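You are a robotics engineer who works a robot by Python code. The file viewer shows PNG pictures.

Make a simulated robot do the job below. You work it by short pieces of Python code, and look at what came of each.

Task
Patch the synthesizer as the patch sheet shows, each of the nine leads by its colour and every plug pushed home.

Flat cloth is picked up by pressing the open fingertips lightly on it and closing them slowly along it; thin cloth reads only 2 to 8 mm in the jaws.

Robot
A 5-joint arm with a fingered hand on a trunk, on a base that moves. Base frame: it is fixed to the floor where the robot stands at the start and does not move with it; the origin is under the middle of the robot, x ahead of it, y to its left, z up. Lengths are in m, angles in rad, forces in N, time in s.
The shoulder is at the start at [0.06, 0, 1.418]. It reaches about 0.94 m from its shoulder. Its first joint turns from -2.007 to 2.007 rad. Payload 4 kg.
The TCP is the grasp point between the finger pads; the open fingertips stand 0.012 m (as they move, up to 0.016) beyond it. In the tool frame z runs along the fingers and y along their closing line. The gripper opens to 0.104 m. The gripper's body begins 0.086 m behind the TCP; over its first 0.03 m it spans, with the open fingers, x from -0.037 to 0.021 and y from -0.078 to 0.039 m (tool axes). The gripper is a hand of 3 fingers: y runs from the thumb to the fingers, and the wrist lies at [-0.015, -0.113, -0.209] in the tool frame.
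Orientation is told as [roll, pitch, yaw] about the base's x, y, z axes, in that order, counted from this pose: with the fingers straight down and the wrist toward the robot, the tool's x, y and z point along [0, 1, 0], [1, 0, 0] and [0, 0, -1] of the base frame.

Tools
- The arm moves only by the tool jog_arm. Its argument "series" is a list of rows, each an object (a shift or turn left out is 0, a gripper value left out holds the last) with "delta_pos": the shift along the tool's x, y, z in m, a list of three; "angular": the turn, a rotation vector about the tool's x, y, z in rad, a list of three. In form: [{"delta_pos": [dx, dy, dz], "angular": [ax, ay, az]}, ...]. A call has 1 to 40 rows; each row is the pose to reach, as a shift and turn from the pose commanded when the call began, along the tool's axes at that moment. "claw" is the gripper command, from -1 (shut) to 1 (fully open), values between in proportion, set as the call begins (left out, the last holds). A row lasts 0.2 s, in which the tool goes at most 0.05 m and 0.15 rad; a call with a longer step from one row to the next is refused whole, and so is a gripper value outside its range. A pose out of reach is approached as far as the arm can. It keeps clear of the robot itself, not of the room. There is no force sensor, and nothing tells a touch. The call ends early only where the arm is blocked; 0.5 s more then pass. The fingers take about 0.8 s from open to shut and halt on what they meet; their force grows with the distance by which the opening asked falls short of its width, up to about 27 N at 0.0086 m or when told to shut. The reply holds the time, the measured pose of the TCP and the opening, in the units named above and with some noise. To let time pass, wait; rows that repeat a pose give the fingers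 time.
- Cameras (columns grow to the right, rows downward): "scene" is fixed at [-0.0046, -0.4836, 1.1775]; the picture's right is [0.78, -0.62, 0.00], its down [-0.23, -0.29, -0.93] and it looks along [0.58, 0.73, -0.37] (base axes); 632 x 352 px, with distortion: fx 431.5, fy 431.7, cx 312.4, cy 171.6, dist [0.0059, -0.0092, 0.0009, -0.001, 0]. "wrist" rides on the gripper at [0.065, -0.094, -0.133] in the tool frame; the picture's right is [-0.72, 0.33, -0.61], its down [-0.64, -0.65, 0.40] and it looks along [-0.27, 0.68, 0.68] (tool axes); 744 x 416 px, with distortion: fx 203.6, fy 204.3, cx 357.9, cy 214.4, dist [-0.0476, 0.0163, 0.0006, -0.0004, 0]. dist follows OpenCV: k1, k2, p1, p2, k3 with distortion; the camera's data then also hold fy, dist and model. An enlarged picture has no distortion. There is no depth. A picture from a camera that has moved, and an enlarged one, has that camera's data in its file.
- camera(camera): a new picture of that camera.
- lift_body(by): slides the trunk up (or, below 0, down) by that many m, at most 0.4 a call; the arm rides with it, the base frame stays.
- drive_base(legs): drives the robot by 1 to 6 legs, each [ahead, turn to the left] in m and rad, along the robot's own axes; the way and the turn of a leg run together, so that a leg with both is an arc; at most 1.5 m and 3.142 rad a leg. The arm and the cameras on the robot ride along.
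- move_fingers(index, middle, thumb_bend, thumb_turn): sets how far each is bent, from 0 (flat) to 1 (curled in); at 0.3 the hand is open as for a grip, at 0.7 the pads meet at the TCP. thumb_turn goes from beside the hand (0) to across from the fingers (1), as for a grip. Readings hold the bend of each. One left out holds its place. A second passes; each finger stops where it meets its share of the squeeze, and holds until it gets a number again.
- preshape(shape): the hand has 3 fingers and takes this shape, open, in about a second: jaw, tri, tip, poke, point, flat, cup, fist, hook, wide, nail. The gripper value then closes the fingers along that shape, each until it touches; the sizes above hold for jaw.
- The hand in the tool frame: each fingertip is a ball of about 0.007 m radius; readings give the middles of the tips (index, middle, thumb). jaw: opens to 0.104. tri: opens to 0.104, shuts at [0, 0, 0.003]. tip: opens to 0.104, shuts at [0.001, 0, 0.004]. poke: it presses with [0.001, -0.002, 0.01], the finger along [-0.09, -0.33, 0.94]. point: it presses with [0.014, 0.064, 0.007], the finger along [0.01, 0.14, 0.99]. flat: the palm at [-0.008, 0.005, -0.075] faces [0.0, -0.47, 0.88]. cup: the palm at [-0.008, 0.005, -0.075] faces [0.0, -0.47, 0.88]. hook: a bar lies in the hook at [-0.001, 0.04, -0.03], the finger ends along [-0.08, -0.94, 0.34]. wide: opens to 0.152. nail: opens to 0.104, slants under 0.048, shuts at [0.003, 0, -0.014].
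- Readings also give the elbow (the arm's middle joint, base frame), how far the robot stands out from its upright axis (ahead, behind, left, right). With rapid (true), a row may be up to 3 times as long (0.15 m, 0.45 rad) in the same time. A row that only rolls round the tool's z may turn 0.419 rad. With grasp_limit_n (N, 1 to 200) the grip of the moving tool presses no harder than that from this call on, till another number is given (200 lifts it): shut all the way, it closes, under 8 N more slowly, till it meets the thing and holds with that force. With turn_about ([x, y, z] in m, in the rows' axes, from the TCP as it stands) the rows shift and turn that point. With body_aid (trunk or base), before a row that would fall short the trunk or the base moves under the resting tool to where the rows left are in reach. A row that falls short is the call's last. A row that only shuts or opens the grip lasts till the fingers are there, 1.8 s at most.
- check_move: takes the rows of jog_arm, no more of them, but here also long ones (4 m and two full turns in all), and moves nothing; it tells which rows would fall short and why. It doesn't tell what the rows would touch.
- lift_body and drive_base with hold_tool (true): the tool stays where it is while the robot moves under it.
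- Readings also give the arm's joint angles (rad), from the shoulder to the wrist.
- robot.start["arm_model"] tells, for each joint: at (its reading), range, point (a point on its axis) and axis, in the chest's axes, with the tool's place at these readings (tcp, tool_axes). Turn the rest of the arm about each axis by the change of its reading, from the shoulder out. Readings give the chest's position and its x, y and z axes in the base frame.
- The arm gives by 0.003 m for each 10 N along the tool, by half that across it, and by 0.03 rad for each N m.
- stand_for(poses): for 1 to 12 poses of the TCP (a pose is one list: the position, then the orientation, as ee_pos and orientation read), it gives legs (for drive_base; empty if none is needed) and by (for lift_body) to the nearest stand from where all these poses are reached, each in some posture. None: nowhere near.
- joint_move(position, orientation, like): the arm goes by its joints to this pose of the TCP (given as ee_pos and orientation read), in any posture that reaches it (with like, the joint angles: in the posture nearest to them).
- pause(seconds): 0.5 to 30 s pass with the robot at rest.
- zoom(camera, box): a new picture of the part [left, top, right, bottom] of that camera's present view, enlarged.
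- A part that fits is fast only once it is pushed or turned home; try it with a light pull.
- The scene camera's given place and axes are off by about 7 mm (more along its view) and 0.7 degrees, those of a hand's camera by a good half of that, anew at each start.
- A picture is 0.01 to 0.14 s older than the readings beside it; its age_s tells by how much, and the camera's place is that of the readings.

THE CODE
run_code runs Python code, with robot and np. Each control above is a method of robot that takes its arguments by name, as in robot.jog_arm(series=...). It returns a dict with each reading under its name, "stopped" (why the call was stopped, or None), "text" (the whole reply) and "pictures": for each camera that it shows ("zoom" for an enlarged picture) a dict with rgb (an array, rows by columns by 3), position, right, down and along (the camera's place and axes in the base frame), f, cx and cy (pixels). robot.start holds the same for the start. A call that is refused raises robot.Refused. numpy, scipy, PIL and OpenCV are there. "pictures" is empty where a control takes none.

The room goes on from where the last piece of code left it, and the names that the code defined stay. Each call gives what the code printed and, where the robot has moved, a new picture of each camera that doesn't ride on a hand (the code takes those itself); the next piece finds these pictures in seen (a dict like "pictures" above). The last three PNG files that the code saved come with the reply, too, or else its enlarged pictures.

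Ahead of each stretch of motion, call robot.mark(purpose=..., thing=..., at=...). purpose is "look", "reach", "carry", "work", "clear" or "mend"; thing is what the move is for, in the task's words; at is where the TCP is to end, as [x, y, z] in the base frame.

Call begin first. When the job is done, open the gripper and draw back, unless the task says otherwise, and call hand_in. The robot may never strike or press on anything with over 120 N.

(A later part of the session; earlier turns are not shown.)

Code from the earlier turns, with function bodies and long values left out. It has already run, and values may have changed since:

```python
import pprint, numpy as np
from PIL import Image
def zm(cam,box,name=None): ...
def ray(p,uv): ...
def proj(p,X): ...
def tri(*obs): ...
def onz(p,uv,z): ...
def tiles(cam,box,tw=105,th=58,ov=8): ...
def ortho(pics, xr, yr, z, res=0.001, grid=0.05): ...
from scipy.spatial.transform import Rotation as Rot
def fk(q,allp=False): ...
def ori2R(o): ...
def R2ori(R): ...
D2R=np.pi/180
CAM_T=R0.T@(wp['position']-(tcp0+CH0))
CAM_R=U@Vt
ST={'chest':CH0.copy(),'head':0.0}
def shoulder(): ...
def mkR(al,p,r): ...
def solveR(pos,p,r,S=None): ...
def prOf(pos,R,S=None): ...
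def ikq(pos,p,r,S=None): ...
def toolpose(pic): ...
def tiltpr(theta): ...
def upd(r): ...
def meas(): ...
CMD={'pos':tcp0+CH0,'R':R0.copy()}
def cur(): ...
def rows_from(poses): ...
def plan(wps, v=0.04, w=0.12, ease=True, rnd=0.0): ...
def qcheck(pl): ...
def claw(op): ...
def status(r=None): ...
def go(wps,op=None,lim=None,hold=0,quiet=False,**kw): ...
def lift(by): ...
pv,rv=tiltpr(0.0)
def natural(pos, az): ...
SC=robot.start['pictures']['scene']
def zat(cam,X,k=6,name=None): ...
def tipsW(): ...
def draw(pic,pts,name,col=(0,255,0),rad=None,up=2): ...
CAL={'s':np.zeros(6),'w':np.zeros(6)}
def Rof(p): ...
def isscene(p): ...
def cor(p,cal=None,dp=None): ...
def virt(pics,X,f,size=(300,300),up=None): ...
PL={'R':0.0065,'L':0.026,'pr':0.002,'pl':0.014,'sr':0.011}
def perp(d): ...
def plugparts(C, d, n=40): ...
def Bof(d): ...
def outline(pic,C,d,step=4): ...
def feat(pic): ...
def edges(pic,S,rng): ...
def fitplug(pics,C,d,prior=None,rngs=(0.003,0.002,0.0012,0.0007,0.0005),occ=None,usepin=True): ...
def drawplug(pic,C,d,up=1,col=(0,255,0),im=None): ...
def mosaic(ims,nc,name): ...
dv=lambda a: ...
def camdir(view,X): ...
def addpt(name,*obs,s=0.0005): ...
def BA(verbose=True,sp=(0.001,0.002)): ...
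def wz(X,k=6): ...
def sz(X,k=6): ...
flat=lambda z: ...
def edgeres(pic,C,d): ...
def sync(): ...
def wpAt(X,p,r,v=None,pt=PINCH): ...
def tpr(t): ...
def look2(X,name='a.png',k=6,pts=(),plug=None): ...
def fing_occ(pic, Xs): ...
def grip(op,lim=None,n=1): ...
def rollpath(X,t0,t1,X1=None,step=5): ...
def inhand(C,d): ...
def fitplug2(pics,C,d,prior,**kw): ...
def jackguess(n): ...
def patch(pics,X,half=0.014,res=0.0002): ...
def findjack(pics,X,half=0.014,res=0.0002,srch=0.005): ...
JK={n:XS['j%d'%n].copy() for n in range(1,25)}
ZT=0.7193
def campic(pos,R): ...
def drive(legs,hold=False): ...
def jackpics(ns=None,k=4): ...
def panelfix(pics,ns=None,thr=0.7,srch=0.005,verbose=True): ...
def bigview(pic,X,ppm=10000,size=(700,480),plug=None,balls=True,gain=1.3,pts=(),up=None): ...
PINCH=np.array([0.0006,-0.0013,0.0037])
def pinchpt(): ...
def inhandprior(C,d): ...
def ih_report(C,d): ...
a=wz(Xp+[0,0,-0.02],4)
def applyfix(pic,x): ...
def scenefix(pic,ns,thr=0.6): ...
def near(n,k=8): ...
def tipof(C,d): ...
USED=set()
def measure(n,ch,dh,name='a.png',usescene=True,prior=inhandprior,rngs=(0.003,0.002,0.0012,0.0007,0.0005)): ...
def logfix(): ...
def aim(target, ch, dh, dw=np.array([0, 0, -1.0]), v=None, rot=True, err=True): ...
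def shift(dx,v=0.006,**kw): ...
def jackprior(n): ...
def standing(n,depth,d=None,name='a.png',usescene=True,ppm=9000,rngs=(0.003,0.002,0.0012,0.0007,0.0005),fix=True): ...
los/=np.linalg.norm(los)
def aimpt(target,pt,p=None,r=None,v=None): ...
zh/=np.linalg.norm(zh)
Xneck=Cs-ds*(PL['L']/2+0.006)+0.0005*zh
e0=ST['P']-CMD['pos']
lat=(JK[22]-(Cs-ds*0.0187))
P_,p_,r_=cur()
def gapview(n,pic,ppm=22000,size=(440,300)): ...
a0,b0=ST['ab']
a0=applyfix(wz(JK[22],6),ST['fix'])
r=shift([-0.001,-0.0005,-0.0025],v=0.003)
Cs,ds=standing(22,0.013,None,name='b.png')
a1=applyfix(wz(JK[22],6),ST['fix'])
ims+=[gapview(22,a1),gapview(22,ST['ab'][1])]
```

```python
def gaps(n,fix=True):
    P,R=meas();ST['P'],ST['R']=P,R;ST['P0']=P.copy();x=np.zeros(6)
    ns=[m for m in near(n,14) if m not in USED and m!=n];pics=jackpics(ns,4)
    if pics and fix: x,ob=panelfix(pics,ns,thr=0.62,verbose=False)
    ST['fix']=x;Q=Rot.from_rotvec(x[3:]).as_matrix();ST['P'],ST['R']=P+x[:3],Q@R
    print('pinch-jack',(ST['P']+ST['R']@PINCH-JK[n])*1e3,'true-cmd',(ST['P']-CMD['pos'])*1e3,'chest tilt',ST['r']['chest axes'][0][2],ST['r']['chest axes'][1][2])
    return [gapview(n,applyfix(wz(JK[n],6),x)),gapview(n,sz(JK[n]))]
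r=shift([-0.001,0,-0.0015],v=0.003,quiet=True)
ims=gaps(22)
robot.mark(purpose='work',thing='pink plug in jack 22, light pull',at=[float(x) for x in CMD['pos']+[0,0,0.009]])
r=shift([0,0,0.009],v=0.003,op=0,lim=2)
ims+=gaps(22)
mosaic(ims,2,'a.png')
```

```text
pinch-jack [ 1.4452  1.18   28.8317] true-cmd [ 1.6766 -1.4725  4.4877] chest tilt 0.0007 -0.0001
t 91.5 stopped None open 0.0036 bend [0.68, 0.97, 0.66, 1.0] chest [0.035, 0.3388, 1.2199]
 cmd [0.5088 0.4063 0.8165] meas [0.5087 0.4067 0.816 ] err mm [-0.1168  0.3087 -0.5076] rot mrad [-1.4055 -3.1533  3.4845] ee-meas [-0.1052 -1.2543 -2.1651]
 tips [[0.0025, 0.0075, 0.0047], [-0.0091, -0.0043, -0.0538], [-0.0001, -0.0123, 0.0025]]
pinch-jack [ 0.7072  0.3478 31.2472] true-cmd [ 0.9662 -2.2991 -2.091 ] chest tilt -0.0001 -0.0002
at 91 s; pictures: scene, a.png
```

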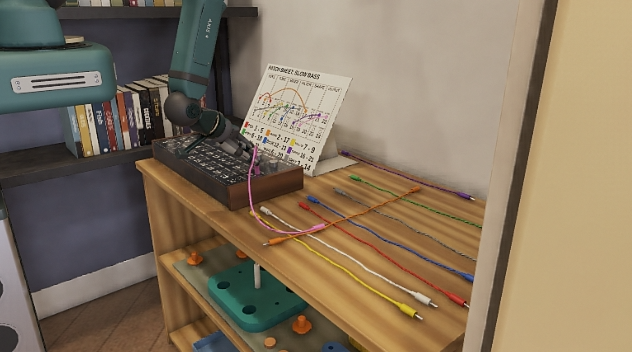

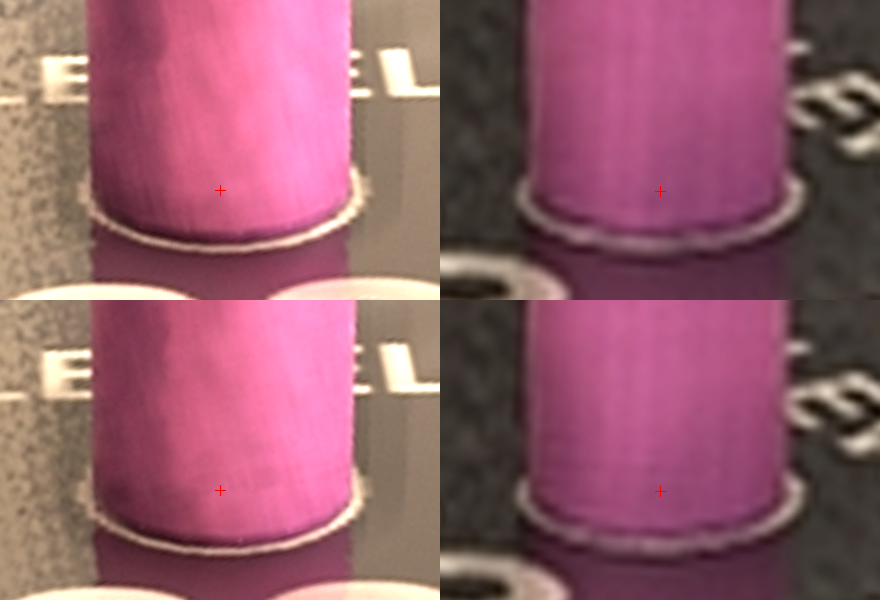

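```python
def tabmap(xr=(0.33,0.95),yr=(-0.23,0.45),z=0.7255,res=0.0007,name='a.png',k=4):
    cs=np.array([[x,y,z] for x in xr for y in yr]);uv=proj(SC,cs);l,t=np.maximum(uv.min(0)-5,0);r_,b=np.minimum(uv.max(0)+5,[632,352])
    T=[cor(p) for p in tiles('scene',[int(l),int(t),int(r_),int(b)],tw=632//k,th=352//k)]
    Image.fromarray(ortho(T,xr,yr,z,res)).save(name);return T
def findplug(g,az,z=0.7258,cam='scene',show=True,zw=3e3):
    g=np.array([g[0],g[1],z]);pic=sz(g) if cam=='scene' else wz(g,5)
    C,d=fitplug([pic],g,dv(az),prior=lambda C,d:[(C[2]-z)*zw,d[2]*30],rngs=(0.004,0.003,0.002,0.001,0.0007),occ=fing_occ)
    az=np.arctan2(d[1],d[0]);S=shoulder();al=np.arctan2(C[1]-S[1],C[0]-S[0])
    print('plug',C,'az %.1f pitch %.1f rel %.1f D %.3f'%(az/D2R,np.arcsin(d[2])/D2R,((az-al)/D2R+180)%360-180,np.linalg.norm((C-S)[:2])))
    return C,d,bigview(pic,C,5000,(420,300),plug=(C,d),balls=False,up=[0,0,1])
T=tabmap()
z=zm('scene',[220,130,380,260],'b.png')
```

```text
at 91 s; pictures: a.png, b.png
```

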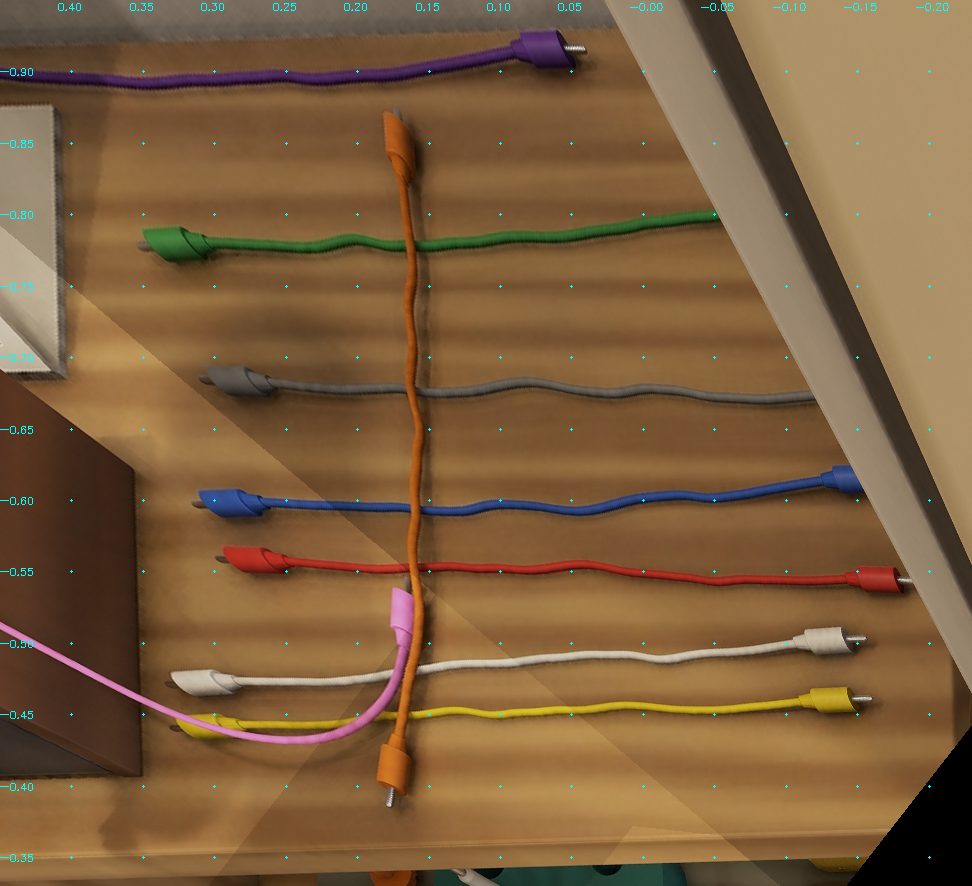

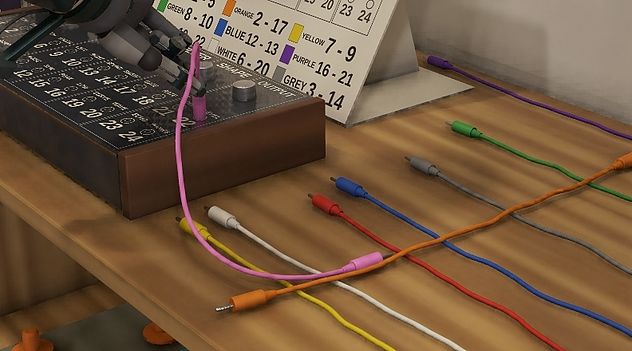

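```python
def retreat_wps(back=0.035,up=0.09):
    P,p,r=cur();z=CMD['R'][:,2]
    return [(P+[0,0,0.004],p,r,0.003),(P-z*back+[0,0,0.012],p,r,0.02),(P-z*back+[0,0,up],p,r,0.04)]
robot.mark(purpose='clear',thing='pink plug in jack 22',at=[float(x) for x in retreat_wps()[-1][0]])
r=go(retreat_wps()[:2],op=0.022,lim=4,quiet=True,rnd=0.5)
robot.mark(purpose='reach',thing='orange lead (cord swept aside to turn its plug)',at=[0.73,0.2,0.736])
r=go([wpAt([0.52,0.40,0.93],*tpr(-30*D2R),pt=PINCH),wpAt([0.70,0.23,0.85],pv,0,pt=PINCH),wpAt([0.73,0.2,0.765],pv,0,pt=PINCH),wpAt([0.73,0.195,0.7335],pv,0,0.015,pt=PINCH)],v=0.045,w=0.13,rnd=1.0)
Xp=ST['P']+ST['R']@PINCH
b=sz(Xp);Image.fromarray(bigview(b,Xp,6000,(700,400),up=[0,0,1])).save('a.png')
```

```text
t 97.1 stopped None open 0.0201 bend [0.6, 0.93, 0.62, 1.0] chest [0.0349, 0.3386, 1.22]
 cmd [0.7311 0.1941 0.7372] meas [0.7302 0.1941 0.7367] err mm [-0.9111  0.0087 -0.5305] rot mrad [-4.1679 -1.9687  6.161 ] ee-meas [-0.7041 -0.3109  0.1304]
 tips [[-0.0006, 0.0179, 0.0046], [-0.0087, -0.0039, -0.0462], [0.0002, -0.0191, 0.0028]]
at 97 s; pictures: scene, a.png
```

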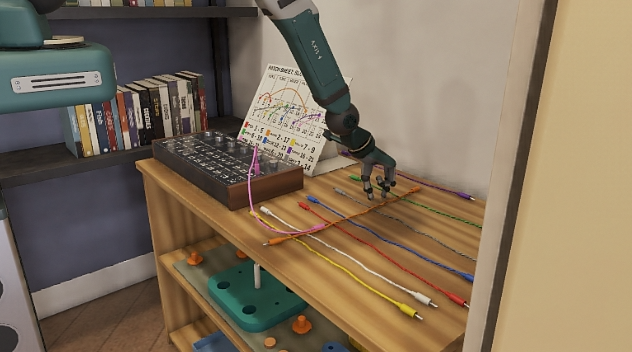

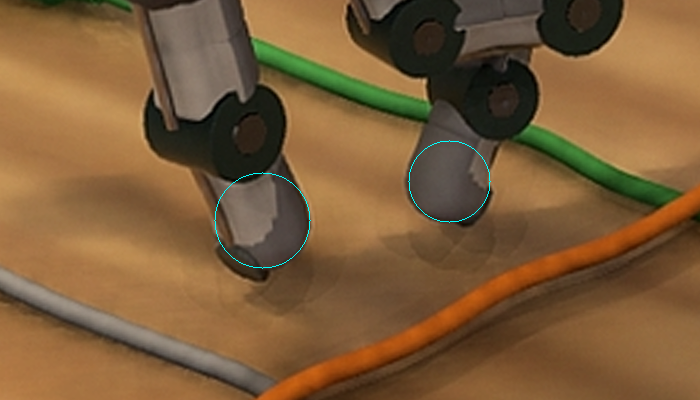

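```python
robot.mark(purpose='work',thing='orange cord, swept aside',at=[0.744,0.085,0.735])
r=go([wpAt([0.741,0.185,0.7308],pv,0,0.01,pt=PINCH),wpAt([0.744,0.085,0.7308],pv,0,0.016,pt=PINCH)],rnd=0.5)
T=tabmap(yr=(-0.1,0.36))
Image.fromarray(ST['wpic']['rgb']).save('b.png')
```

```text
t 99.4 stopped None open 0.0201 bend [0.6, 0.93, 0.62, 1.0] chest [0.0349, 0.3386, 1.22]
 cmd [0.745  0.0839 0.7345] meas [0.7455 0.0836 0.7355] err mm [ 0.4891 -0.3893  0.9818] rot mrad [-4.0184 -3.72    3.    ] ee-meas [-0.0591  2.1423 -0.1819]
 tips [[-0.0006, 0.0179, 0.0046], [-0.0087, -0.0039, -0.0462], [0.0002, -0.0191, 0.0028]]
at 100 s; pictures: scene, a.png, b.png
```

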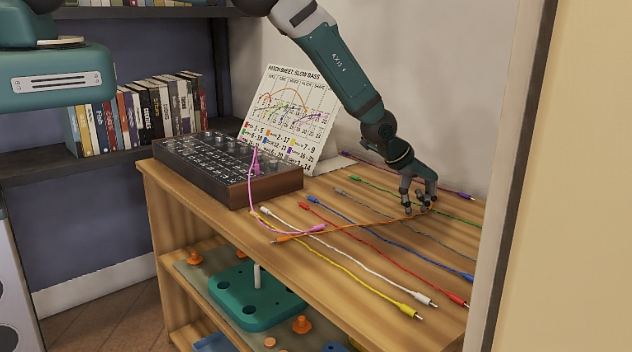

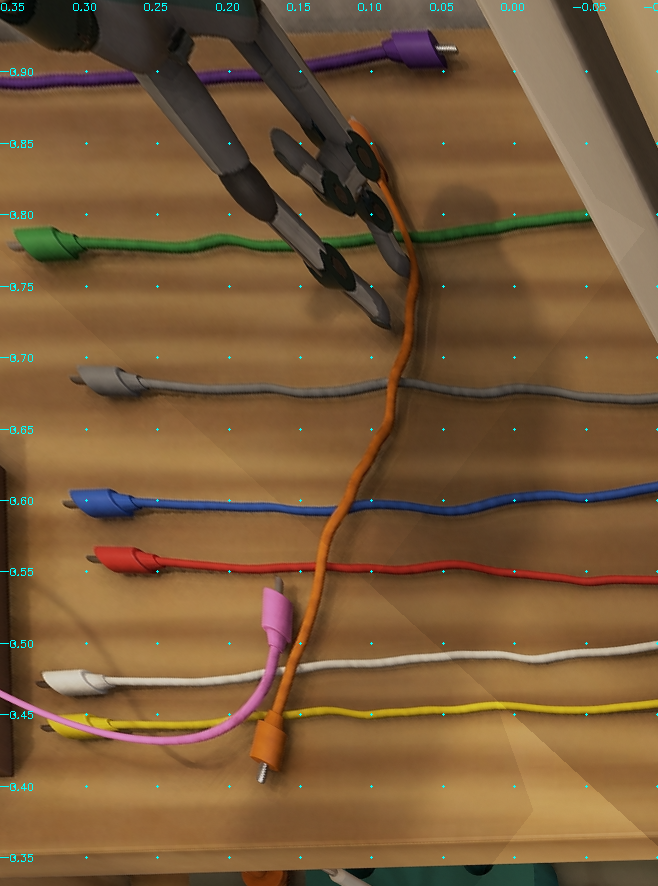

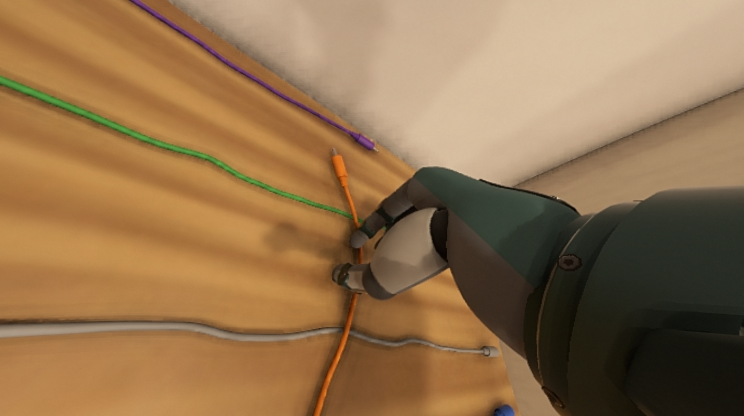

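```python
g=onz(cor(ST['wpic']),(340,166),0.726);print(g)
Cg,dg,im1=findplug(g,27,cam='wrist',z=0.7262)
pn,rn,tn=natural(Cg,np.arctan2(dg[1],dg[0]));print('tilt',tn/D2R)
S=shoulder()
for dz in (0,-0.05,-0.08):
    print(dz,ikq(wpAt(Cg,pn,rn)[0],pn,rn,S+[0,0,dz]),ikq(wpAt(JK[19]+[0,0,0.02],*tpr(-45*D2R))[0],*tpr(-45*D2R),S+[0,0,dz]),ikq(wpAt(JK[19]+[0,0,0.15],*tpr(-45*D2R))[0],*tpr(-45*D2R),S+[0,0,dz]))
C_,d_,im2=findplug([0.52,0.168],-3,z=0.7262)
mosaic([im1,im2],2,'a.png')
```

```text
[0.8487 0.1001 0.726 ]
plug [0.8454 0.1005 0.7258] az 24.0 pitch 1.5 rel 41.6 D 0.787
tilt 50.34472764601942
0 [ 0.3487  1.8728  0.      0.5152  0.     -0.2825  1.1081] [-0.5197  1.2288  0.      2.3491  0.     -1.4071 -1.0291] [-0.5197  0.7387  0.      2.62    0.     -1.1878 -1.0291]
-0.05 [ 0.3487  1.6457  0.      0.8351  0.     -0.3752  1.1081] [-0.5197  1.0566  0.      2.4673  0.     -1.3531 -1.0291] [-0.5197  0.5119  0.      2.6858  0.     -1.0268 -1.0291]
-0.08 [ 0.3487  1.5441  0.      0.9546  0.     -0.3931  1.1081] [-0.5197  0.944   0.      2.5304  0.     -1.3036 -1.0291] [-0.5197  0.3688  0.      2.7114  0.     -0.9094 -1.0291]
plug [0.5188 0.165  0.7262] az -3.1 pitch 0.0 rel 19.1 D 0.458
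at 100 s; pictures: a.png
```

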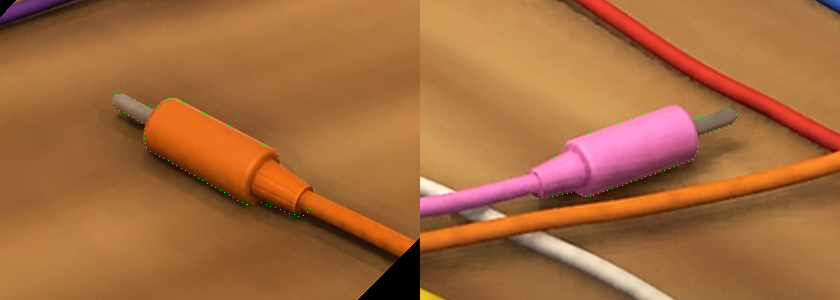

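```python
def graspwps(Cg,dg,z=0.7297,back=0.002,t=None):
    Xg=Cg-back*dg;Xg[2]=z
    pn,rn,tn=natural(Xg,np.arctan2(dg[1],dg[0]))
    if t is not None: tn=t;pn,rn=tpr(t)
    zt=solveR(Xg,pn,rn)[0][:,2];zh=zt*[1,1,0]
    return Xg,tn,[wpAt(Xg-0.015*zh+[0,0,0.04],pn,rn,pt=PINCH),wpAt(Xg+[0,0,0.010],pn,rn,0.02,pt=PINCH),wpAt(Xg,pn,rn,0.008,pt=PINCH)]
def tableprior(C,d): return [(C[2]-(ST['P']+ST['R']@PINCH)[2]+0.0037)*3e3,d[2]*30]
def checkgrasp(Cg,dg,name='a.png',closed=False):
    Xp=ST['P']+ST['R']@PINCH;a=wz(Xp);b=sz(Xp)
    C,d=fitplug([a],Cg,dg,prior=inhandprior if closed else tableprior,occ=fing_occ);c,dd=ih_report(C,d)
    print('chest tilt',ST['r']['chest axes'][0][2],ST['r']['chest axes'][1][2],'plug',C,'pinch',Xp)
    mosaic([bigview(a,Xp,9000,(620,420),plug=(C,d)),bigview(b,Xp,9000,(620,420),plug=(C,d))],2,name);return C,d,c,dd
Xg,tn,wps=graspwps(Cg,dg)
robot.mark(purpose='reach',thing='orange lead, far plug',at=[float(x) for x in wps[-1][0]])
r=go([wpAt([0.748,0.095,0.765],pv,0,0.025,pt=PINCH)]+wps,v=0.035,w=0.13,rnd=0.7)
C,d,ch,dh=checkgrasp(Cg,dg)
```

```text
t 103.1 stopped None open 0.0201 bend [0.6, 0.93, 0.62, 1.0] chest [0.0349, 0.3386, 1.22]
 cmd [0.8411 0.0972 0.7316] meas [0.841  0.0965 0.7321] err mm [-0.1383 -0.6179  0.5173] rot mrad [-4.0539  0.4112  1.4886] ee-meas [ 0.1369  0.5501 -0.6302]
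 tips [[-0.0006, 0.0179, 0.0046], [-0.0087, -0.0039, -0.0462], [0.0002, -0.0191, 0.0028]]
in hand: theta 41.7 skew 0.5 along 0.6 out 3.8 y -1.2
chest tilt 0.0 0.0 plug [0.8436 0.1005 0.7265] pinch [0.8434 0.099  0.7302]
at 103 s; pictures: scene, a.png
```

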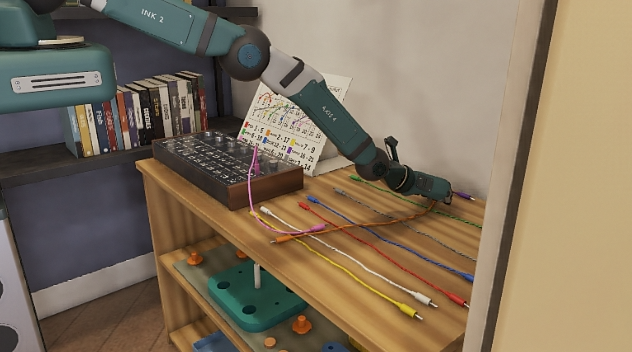

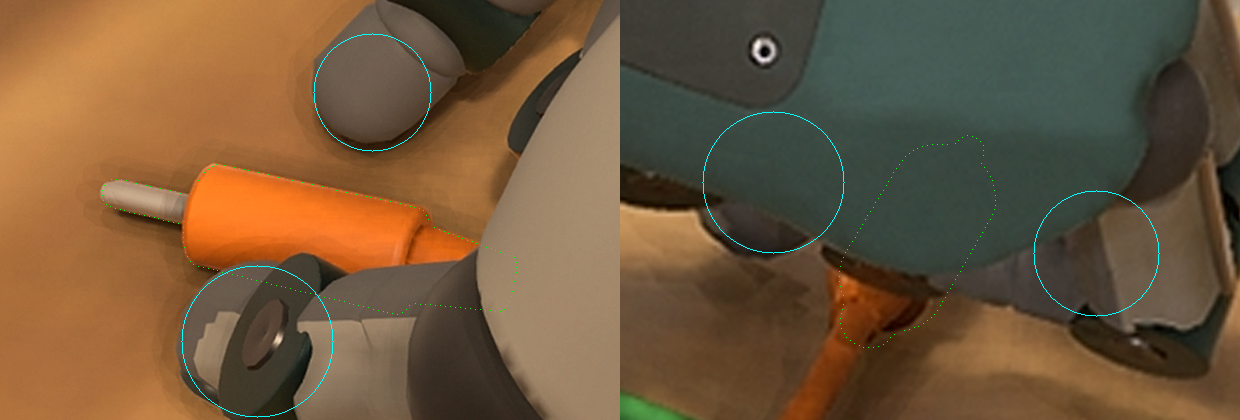

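```python
def close(dx=(0,0,0),lim=4):
    P,p,r=cur();P=P+np.array(dx);R=solveR(P,p,r)[0]
    r_=robot.jog_arm(series=rows_from([(P,R)]*5),claw=-1,grasp_limit_n=lim);upd(r_);CMD['pos'],CMD['R']=P,R;status(r_);return r_
r=close([0,0,-0.0007])
C,d,ch,dh=checkgrasp(C,d,closed=True)
```

```text
t 104.8 stopped None open 0.0033 bend [0.67, 0.98, 0.66, 1.0] chest [0.0348, 0.3386, 1.22]
 cmd [0.8411 0.0972 0.7309] meas [0.8412 0.096  0.7322] err mm [ 0.1473 -1.1247  1.2958] rot mrad [-4.4643 -1.2228  0.9221] ee-meas [ 0.1513  0.557  -0.7087]
 tips [[0.0009, 0.0079, 0.005], [-0.0087, -0.0032, -0.0544], [-0.0003, -0.0132, 0.0033]]
in hand: theta 42.6 skew 0.4 along 1.5 out 5.4 y 0.0
chest tilt 0.0 0.0 plug [0.8453 0.0992 0.725 ] pinch [0.8437 0.0985 0.7303]
at 105 s; pictures: scene, a.png
```

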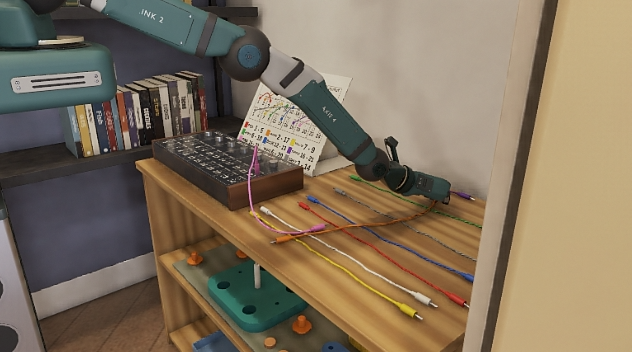

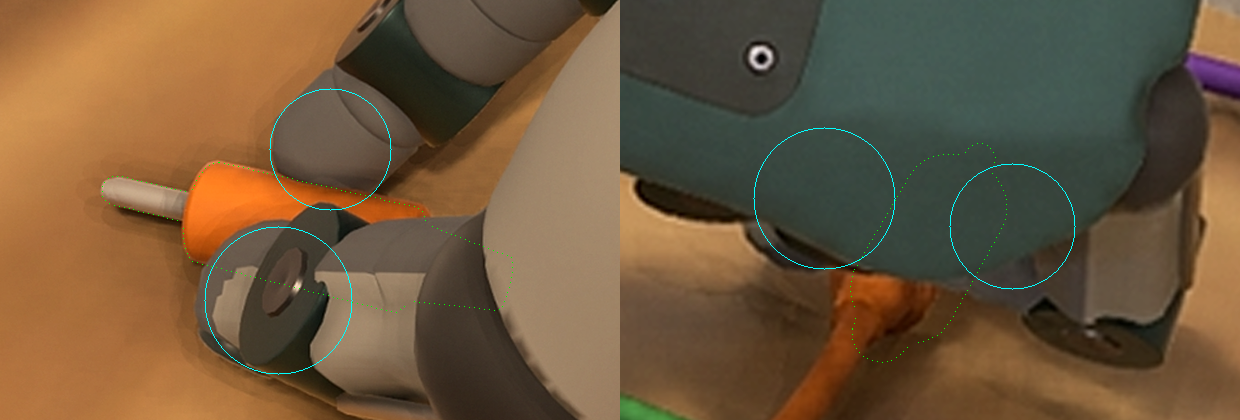

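```python
def midy():
    ft=np.array(ST['r']['fingertips']);return (ft[0,1]+ft[2,1])/2
def inhandprior(C,d):
    c,dd=inhand(C,d);v=c-np.array([PINCH[0],midy(),PINCH[2]]);v=v-dd*(v@dd)
    return [v[1]*1e3*30,dd[1]*60]
measure.__defaults__=('a.png',True,inhandprior,(0.003,0.002,0.0012,0.0007,0.0005))
C,d,ch,dh=checkgrasp(C,d,closed=True)
E0=np.array([0.001,-0.0023,-0.0015])  # true minus commanded, seen at the panel
def hoverwp(n,ch,dh,h=0.012,v=0.012):
    w_=aim(JK[n]+[0,0,h]-E0,ch,dh,err=False);return (w_[0],w_[1],w_[2],v)
Xp=CMD['pos']+CMD['R']@PINCH;_,p_,r_=cur()
hv=hoverwp(17,ch,dh);print(hv)
robot.mark(purpose='carry',thing='orange plug to jack 17',at=[float(x) for x in hv[0]])
wps=[wpAt(Xp+[-0.01,0.0,0.04],p_,r_,0.02,pt=PINCH),wpAt([0.76,0.17,0.84],*tpr(35*D2R),pt=PINCH),wpAt([0.62,0.34,0.915],*tpr(0),pt=PINCH),wpAt([0.545,0.48,0.895],*tpr(-30*D2R),pt=PINCH),(hv[0]+[0,0,0.025],hv[1],hv[2],0.025),hv]
r=go(wps,v=0.035,w=0.12,rnd=0.8)
C,d,ch,dh=measure(17,ch,dh,rngs=(0.004,0.003,0.002,0.0012,0.0007,0.0005));logfix()
```

```text
in hand: theta 42.1 skew 0.8 along 0.5 out 3.3 y -1.3
chest tilt 0.0 0.0 plug [0.8437 0.1    0.727 ] pinch [0.8437 0.0985 0.7303]
(array([0.502 , 0.5174, 0.8234]), np.float64(0.6453556153174199), np.float64(-0.9942071322381622), 0.012)
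t 111.7 stopped None open 0.0002 bend [0.66, 0.98, 0.68, 1.0] chest [0.0348, 0.3387, 1.22]
 cmd [0.502  0.5174 0.8234] meas [0.5012 0.5172 0.8215] err mm [-0.8121 -0.1979 -1.8906] rot mrad [-0.5626 -2.9125  9.1768] ee-meas [-0.6111 -0.5946  0.0981]
 tips [[0.0009, 0.0079, 0.005], [-0.009, -0.0045, -0.055], [-0.0004, -0.0119, 0.0034]]
panelfix [17, 18, 14, 19, 20, 16, 13, 21, 15, 23, 10, 12] mm/mrad [ 1.2011 -2.308  -0.3524 -2.4057  0.7724 -3.0016] rms 0.03647120801453308
wrist only: tip-jack mm [-0.5032 -0.2363  9.7517] d [-0.0884  0.0072 -0.9961]
in hand: theta 47.1 skew -0.5 along 1.6 out 5.7 y -0.7
both: tip-jack mm [-1.8715 -0.5525 10.3156] d [-0.0953  0.0019 -0.9954]
in hand: theta 47.4 skew -0.9 along 1.2 out 4.6 y -1.3
at 112 s; pictures: scene, a.png
```

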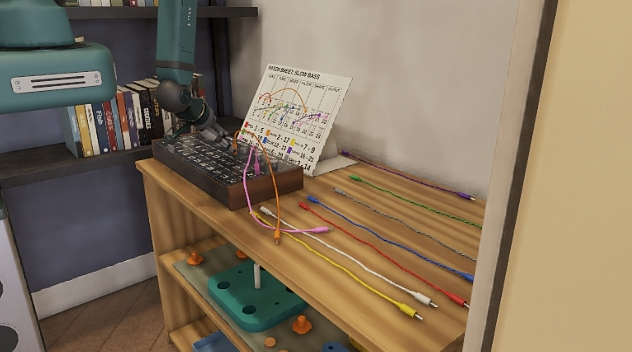

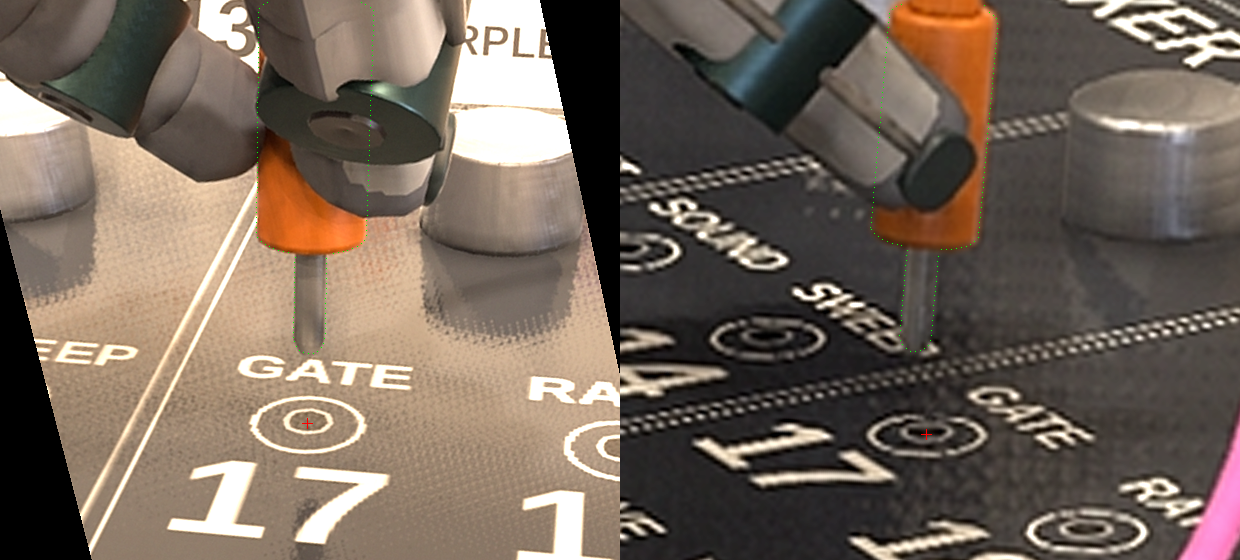

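```python
r=go([aim(JK[17]+[0,0,0.0025],ch,dh)],v=0.006,w=0.06)
C,d,ch,dh=measure(17,ch,dh);logfix()
```

```text
t 112.9 stopped None open 0.0002 bend [0.66, 0.98, 0.68, 1.0] chest [0.035, 0.3387, 1.22]
 cmd [0.5008 0.5178 0.8152] meas [0.4992 0.5175 0.8139] err mm [-1.5861 -0.2612 -1.3214] rot mrad [ 0.0293 -3.5458  6.102 ] ee-meas [0.6793 0.2586 0.3425]
 tips [[0.0009, 0.0079, 0.005], [-0.009, -0.0045, -0.055], [-0.0004, -0.0119, 0.0034]]
panelfix [17, 18, 14, 19, 20, 16, 13, 21, 15, 23, 10, 12] mm/mrad [ 2.4331 -2.6772 -0.6646 -3.2114 -0.6346 -1.2868] rms 0.03671236061654743
wrist only: tip-jack mm [0.3712 0.2104 2.4163] d [-0.0299  0.0122 -0.9995]
in hand: theta 49.3 skew -0.9 along 1.4 out 5.4 y -0.7
both: tip-jack mm [-0.0305  0.0792  2.727 ] d [-0.0118  0.0116 -0.9999]
in hand: theta 48.3 skew -0.6 along 1.1 out 4.5 y -1.1
at 113 s; pictures: scene, a.png
```

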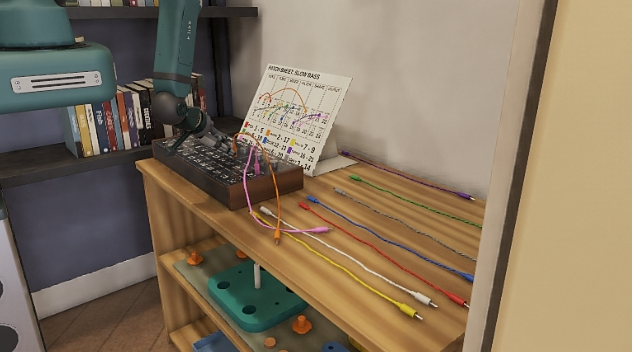

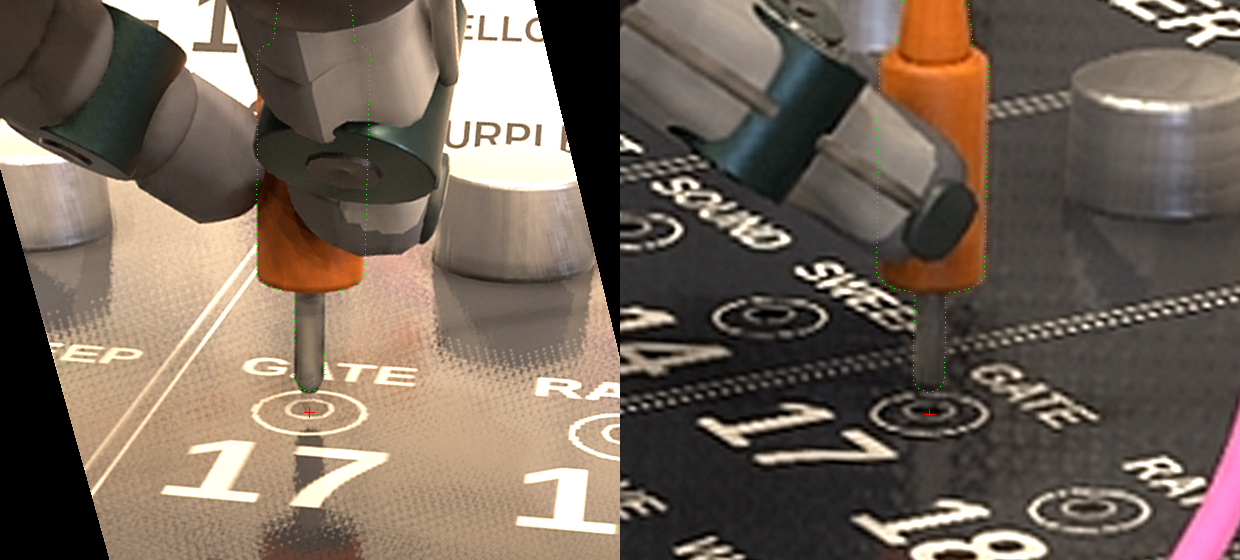

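```python
def setin(n,C,d,depth=0.0065):
    e=JK[n]-tipof(C,d);P_,p_,r_=cur()
    r=go([(P_+[e[0],e[1],min(0,e[2]+0.001)],p_,r_),(P_+e+[0,0,-depth],p_,r_)],v=0.003)
    USED.add(n);return r
robot.mark(purpose='work',thing='orange plug pushed into jack 17',at=[float(x) for x in CMD['pos']+[0,0,-0.009]])
r=setin(17,C,d)
Cs,ds=standing(17,0.005)
print(ih_report(Cs,ds),(ST['P']-CMD['pos'])*1e3,r['chest axes'][0][2])
```

```text
t 114.7 stopped None open 0.0005 bend [0.66, 0.98, 0.68, 1.0] chest [0.0346, 0.3387, 1.22]
 cmd [0.5008 0.5177 0.806 ] meas [0.4992 0.5182 0.8063] err mm [-1.6372  0.4581  0.384 ] rot mrad [-2.1885 -5.2489  8.1585] ee-meas [-0.7002  0.5185  0.064 ]
 tips [[0.0009, 0.0079, 0.005], [-0.009, -0.0045, -0.055], [-0.0004, -0.0119, 0.0034]]
panelfix [18, 14, 19, 20, 16, 13, 21, 15, 23, 10, 12] mm/mrad [ 2.1494 -2.6373 -0.6714 -0.1235  0.0613 -1.7955] rms 0.03589233037528671
gap mm 9.9 lean [-0.0106 -0.0218 -0.9997] C-jack [ 0.2586  0.5716 22.6226]
in hand: theta 47.7 skew -2.4 along -0.0 out 4.7 y -0.9
(array([-0.0026, -0.0022,  0.0071]), array([ 0.7388, -0.0422,  0.6726])) [ 0.5123 -2.1791 -0.2874] 0.0002
at 115 s; pictures: scene, a.png
```

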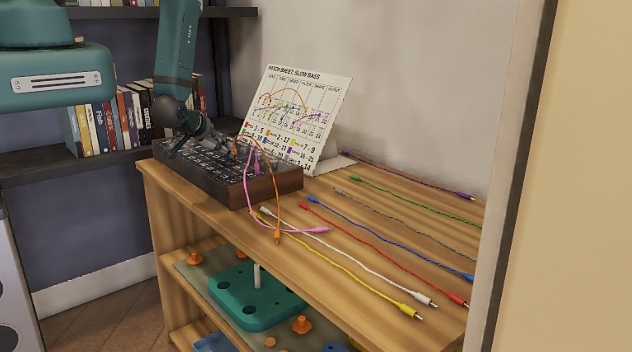

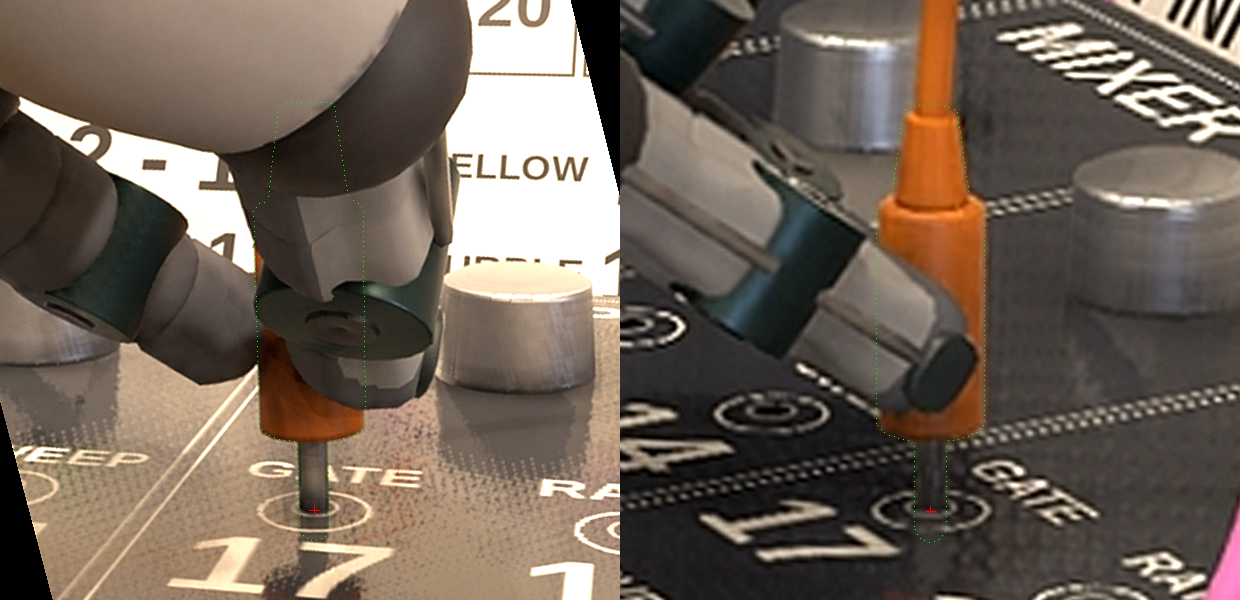

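```python
def zhor():
    z=ST['R'][:,2].copy();z[2]=0;return z/np.linalg.norm(z)
def neckpt(Cs,ds): return Cs-ds*(PL['L']/2+0.006)+0.0003*zhor()
def toneck(n,Cs,ds,unload=0.0015):
    w_=aimpt(neckpt(Cs,ds)+[0,0,unload],PINCH);P_,p_,r_=cur()
    pl=plan([w_],v=0.008);ps=[(CMD['pos'],CMD['R'])]*2+[(a[0],a[1]) for a in pl]
    r=robot.jog_arm(series=rows_from(ps),claw=claw(0.018),grasp_limit_n=10);upd(r);CMD['pos'],CMD['R']=ps[-1][0].copy(),ps[-1][1].copy();return r
def neckerr(Cs,ds):
    e=neckpt(Cs,ds)-(ST['P']+ST['R']@PINCH);print('neck err: fwd %.1f side %.1f up %.1f'%(e@zhor()*1e3,e@ST['R'][:,1]*1e3,e[2]*1e3));return e
r=toneck(17,Cs,ds)
Cs,ds=standing(17,0.0038,ds);e=neckerr(Cs,ds);print(r['opening'],r['fingertips'])
```

```text
panelfix [18, 14, 19, 20, 16, 13, 21, 15, 23, 10, 12] mm/mrad [ 1.5381 -1.9792 -1.1155 -1.9121 -0.2736 -1.6049] rms 0.033960621859486353
gap mm 9.8 lean [-0.0808  0.043  -0.9958] C-jack [ 1.976  -1.1595 22.4958]
neck err: fwd 3.5 side -1.6 up 0.1
0.0185 [[0.0011, 0.016, 0.004], [-0.0094, -0.0045, -0.047], [-0.0003, -0.0176, 0.0033]]
at 117 s; pictures: scene, a.png
```

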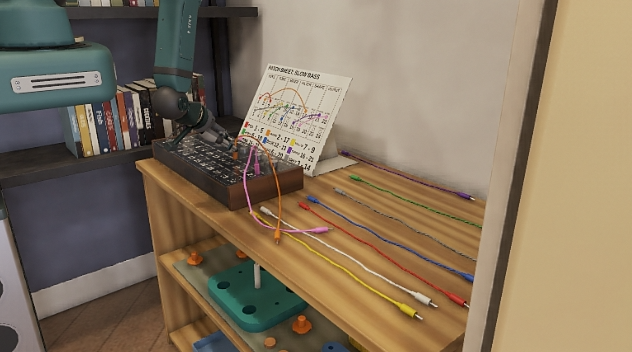

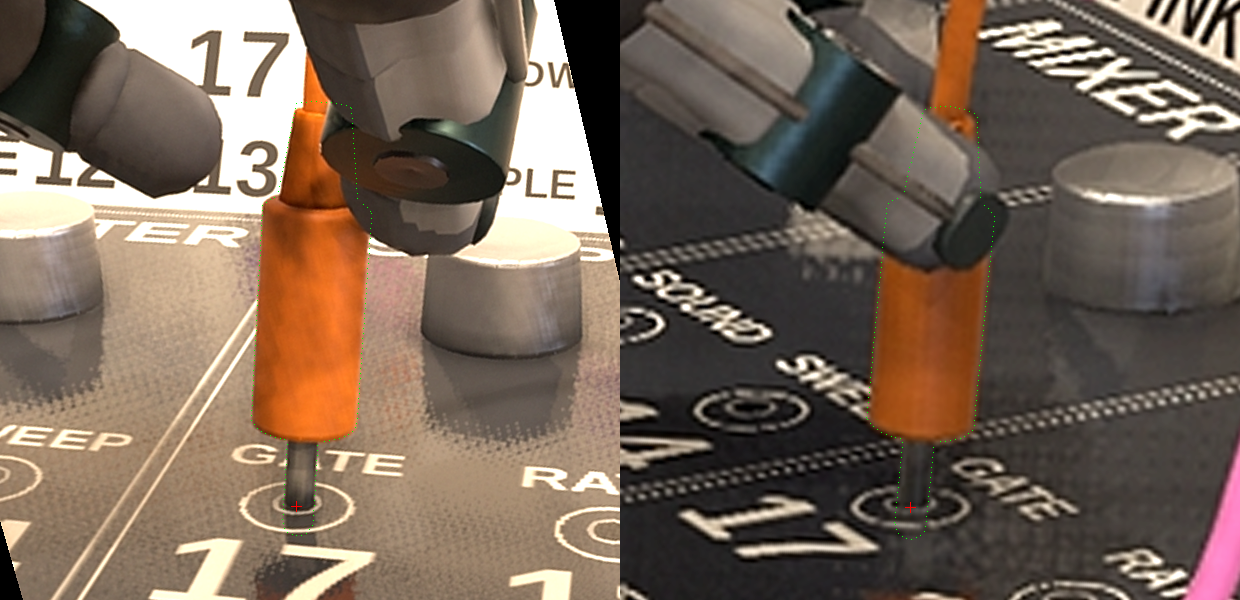

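```python
def presshome(n,Cs,ds,e,zfin=0.0228):
    Xn=ST['P']+ST['R']@PINCH+e
    if np.linalg.norm(e)>0.0007: go([(CMD['pos']+e,)+cur()[1:]],v=0.006,ease=False,quiet=True)
    r=robot.jog_arm(series=[{'delta_pos':[0,0,0]}],claw=-1,grasp_limit_n=10);upd(r);print('neck pinch',r['fingertips'])
    ft=np.array(r['fingertips'])
    if ft[0,1]-ft[2,1]<0.0150: print('MISSED NECK');return None
    lat=JK[n]-(Cs-ds*0.0187);lat[2]=0;rad=(JK[n]-shoulder())*[1,1,0];rad/=np.linalg.norm(rad)
    P_,p_,r_=cur();dz=JK[n][2]+zfin-Xn[2]
    r=go([(P_+lat+[0,0,-0.0015],p_,r_),(P_+lat-0.0015*rad+[0,0,dz],p_,r_)],v=0.0035,hold=1,quiet=True)
    print(r['stopped'],r['fingertips'])
    return gaps(n)
ims=presshome(17,Cs,ds,e)
mosaic(ims,2,'a.png')
```

```text
neck pinch [[0.0011, 0.0093, 0.003], [-0.0083, -0.0043, -0.0521], [0.0001, -0.0087, 0.0024]]
None [[0.001, 0.0089, 0.004], [-0.0092, -0.0018, -0.0593], [-0.0022, -0.0077, 0.0021]]
pinch-jack [-1.3018 -0.2801 28.3894] true-cmd [ 0.5873 -2.0629  3.4919] chest tilt 0.0008 0.0001
at 121 s; pictures: scene, a.png
```

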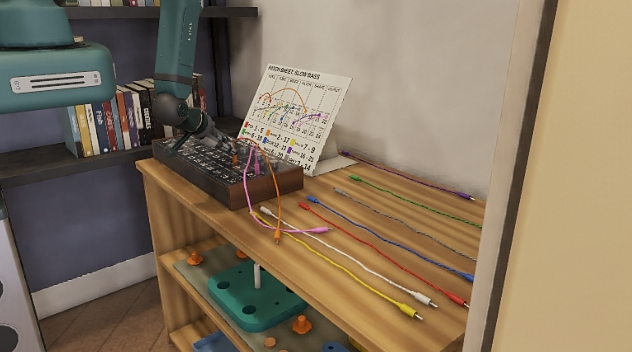

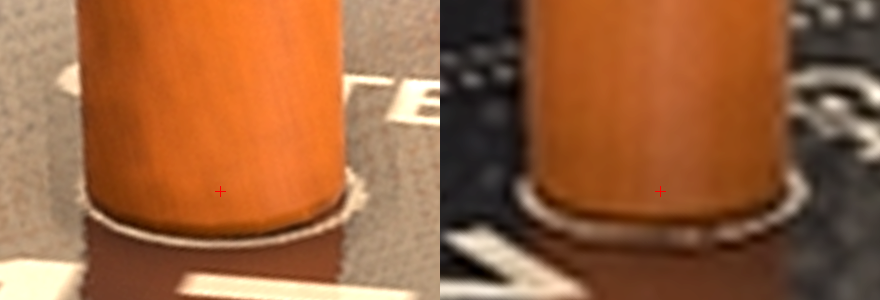

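```python
r=shift([0.0013,0.0004,-0.002],v=0.003,quiet=True,hold=1)
ims=gaps(17)
def lightpull(n,thing,dz=0.0105):
    robot.mark(purpose='work',thing=thing+', light pull',at=[float(x) for x in CMD['pos']+[0,0,dz]])
    r=shift([0,0,dz],v=0.0035,op=0,lim=2,quiet=True);return gaps(n)
ims+=lightpull(17,'orange plug in jack 17')
mosaic(ims,2,'a.png')
z=zm('scene',[215,115,375,265],'b.png')
T=tabmap(yr=(0.0,0.45),xr=(0.33,0.75),name='c.png')
```

```text
pinch-jack [-0.7786  0.1654 28.0199] true-cmd [-0.1916 -2.02    5.1227] chest tilt 0.0012 0.0003
pinch-jack [-0.0407 -0.8421 31.5972] true-cmd [ 0.5784 -3.007  -1.7943] chest tilt -0.0001 -0.0002
at 123 s; pictures: scene, a.png, b.png, c.png
```

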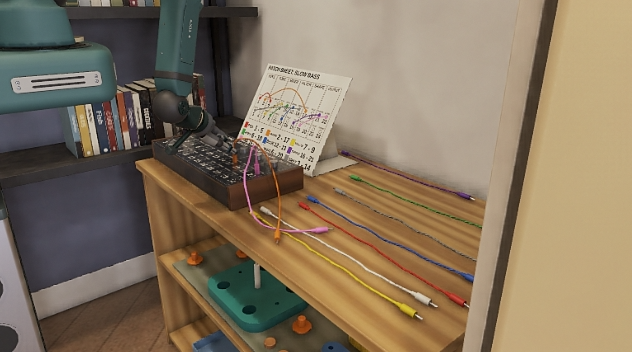

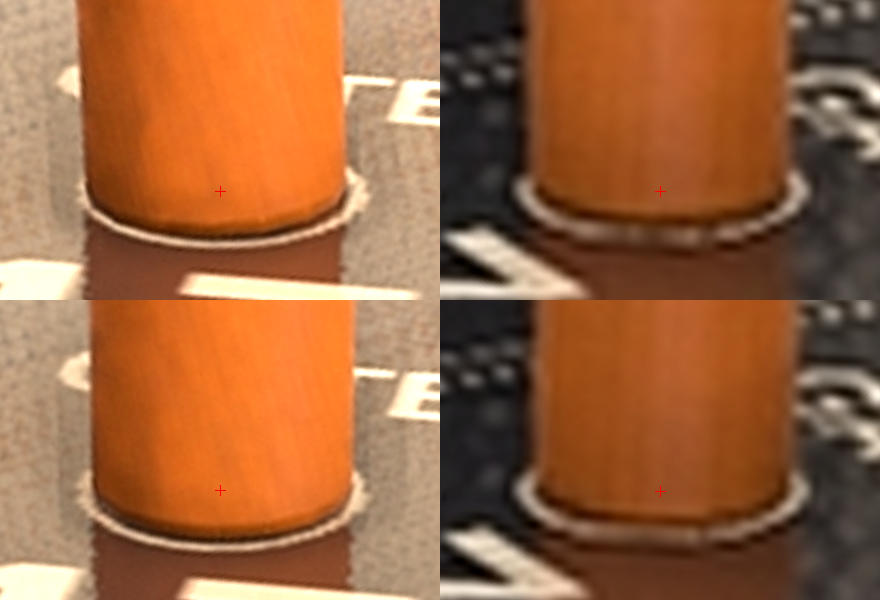

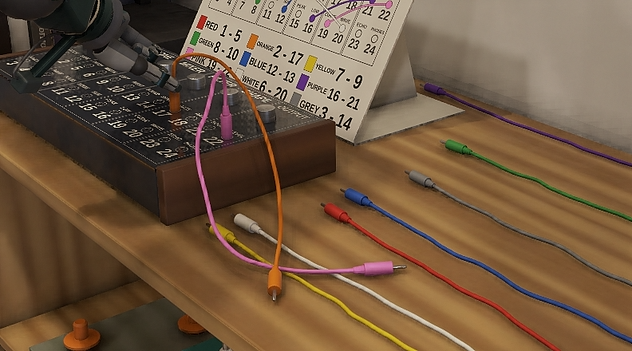

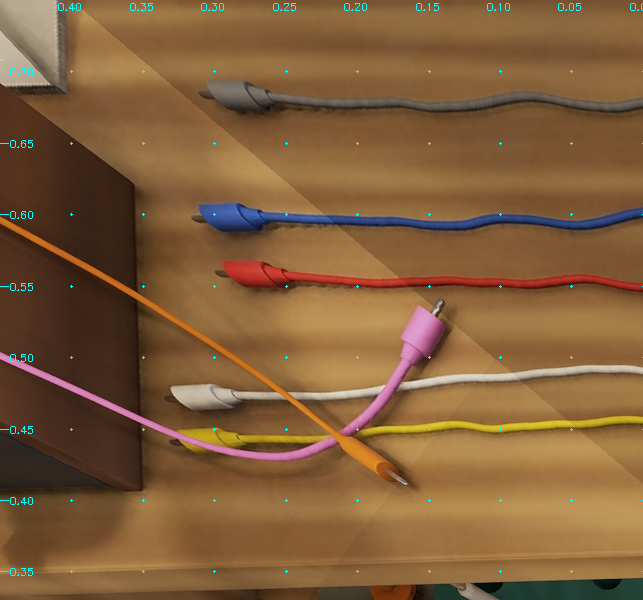

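```python
zc_=cor(z);tip=onz(zc_,(275,303),ZT+0.002);print(tip)
g=tip+np.array([0.015,0.017,0.010]);d0=(tip-g)/np.linalg.norm(tip-g)
b=sz(g)
def tipdown(C,d): return [(tipof(C,d)[2]-ZT-0.0012)*3e3]
ims=[]
for pit in (15,35):
    d0=dv(-130)*np.cos(pit*D2R)+[0,0,-np.sin(pit*D2R)];g=tip-d0*0.0262
    C,d=fitplug([b],g,d0,prior=tipdown,rngs=(0.004,0.003,0.002,0.001,0.0007));print(C,d,np.arctan2(d[1],d[0])/D2R,np.arcsin(d[2])/D2R)
    ims.append(bigview(b,C,8000,(500,500),plug=(C,d),balls=False,up=[0,0,1]))
mosaic(ims,2,'a.png')
```

```text
[0.413  0.1665 0.7213]
[0.4306 0.1933 0.7232] [-0.5772 -0.8101 -0.1033] -125.471234101993 -5.929036381308371
[0.4305 0.1932 0.7233] [-0.5774 -0.8095 -0.106 ] -125.49890057870432 -6.08680907027038
at 123 s; pictures: a.png
```

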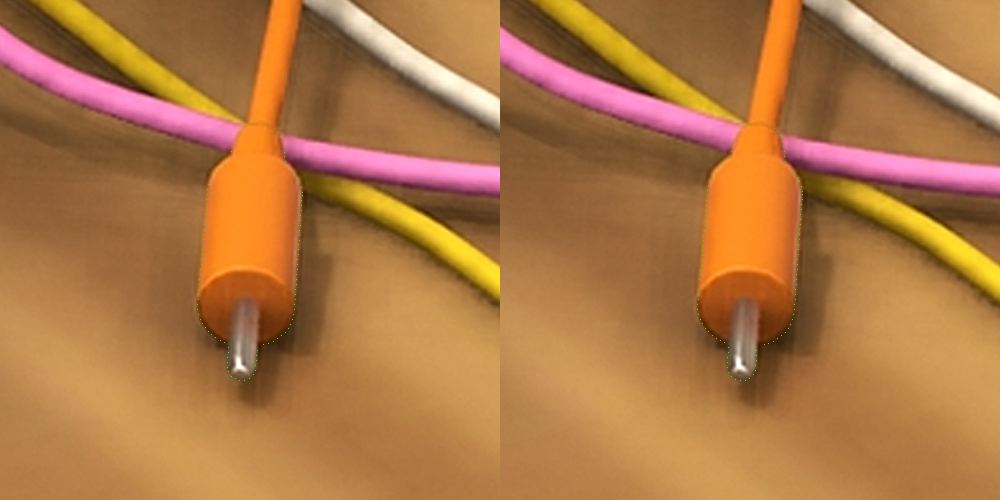

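```python
def release(thing,back=0.035):
    w_=retreat_wps(back)[:2]
    robot.mark(purpose='clear',thing=thing,at=[float(x) for x in w_[-1][0]])
    return go(w_,op=0.022,lim=4,quiet=True,rnd=0.5)
r=release('orange plug in jack 17')
Cg=np.array([0.427,0.1875,0.727]);dg=dv(-125.5)
Xg,tn,wps=graspwps(Cg,dg);print(tn/D2R)
robot.mark(purpose='reach',thing='orange lead, second plug',at=[float(x) for x in wps[-1][0]])
r=lift(0.07)
r=go([wpAt([0.44,0.42,0.94],*tpr(-25*D2R),pt=PINCH),wpAt([0.41,0.2,0.89],*tpr(tn*0.5),pt=PINCH),wpAt(Xg+[0,-0.004,0.05],*tpr(tn),0.025,pt=PINCH)],v=0.045,w=0.13,rnd=1.0)
a=wz(Cg,5);b=sz(Cg)
C,d=fitplug([a,b],Cg,dg+[0,0,-0.1],occ=fing_occ,rngs=(0.004,0.003,0.002,0.001,0.0007));print(C,np.arctan2(d[1],d[0])/D2R,np.arcsin(d[2])/D2R)
mosaic([bigview(p,C,7000,(600,420),plug=(C,d),balls=False) for p in (a,b)],2,'a.png')
```

```text
6.072680859694934
Traceback (most recent call last):
  File "code54", line 11, in <module>
    r=go([wpAt([0.44,0.42,0.94],*tpr(-25*D2R),pt=PINCH),wpAt([0.41,0.2,0.89],*tpr(tn*0.5),pt=PINCH),wpAt(Xg+[0,-0.004,0.05],*tpr(tn),0.025,pt=PINCH)],v=0.045,w=0.13,rnd=1.0)
  File "code11", line 49, in go
    if bad: raise Exception('joint limits %s'%bad)
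            ^^^^^^^^^^^^^^^^^^^^^^^^^^^^^^^^^^^^^^
Exception: joint limits [(6, 3, np.float64(2.586)), (7, 3, np.float64(2.59)), (8, 3, np.float64(2.592)), (9, 3, np.float64(2.59)), (10, 3, np.float64(2.585)), (11, 3, np.float64(2.578))]
at 126 s; pictures: scene
```

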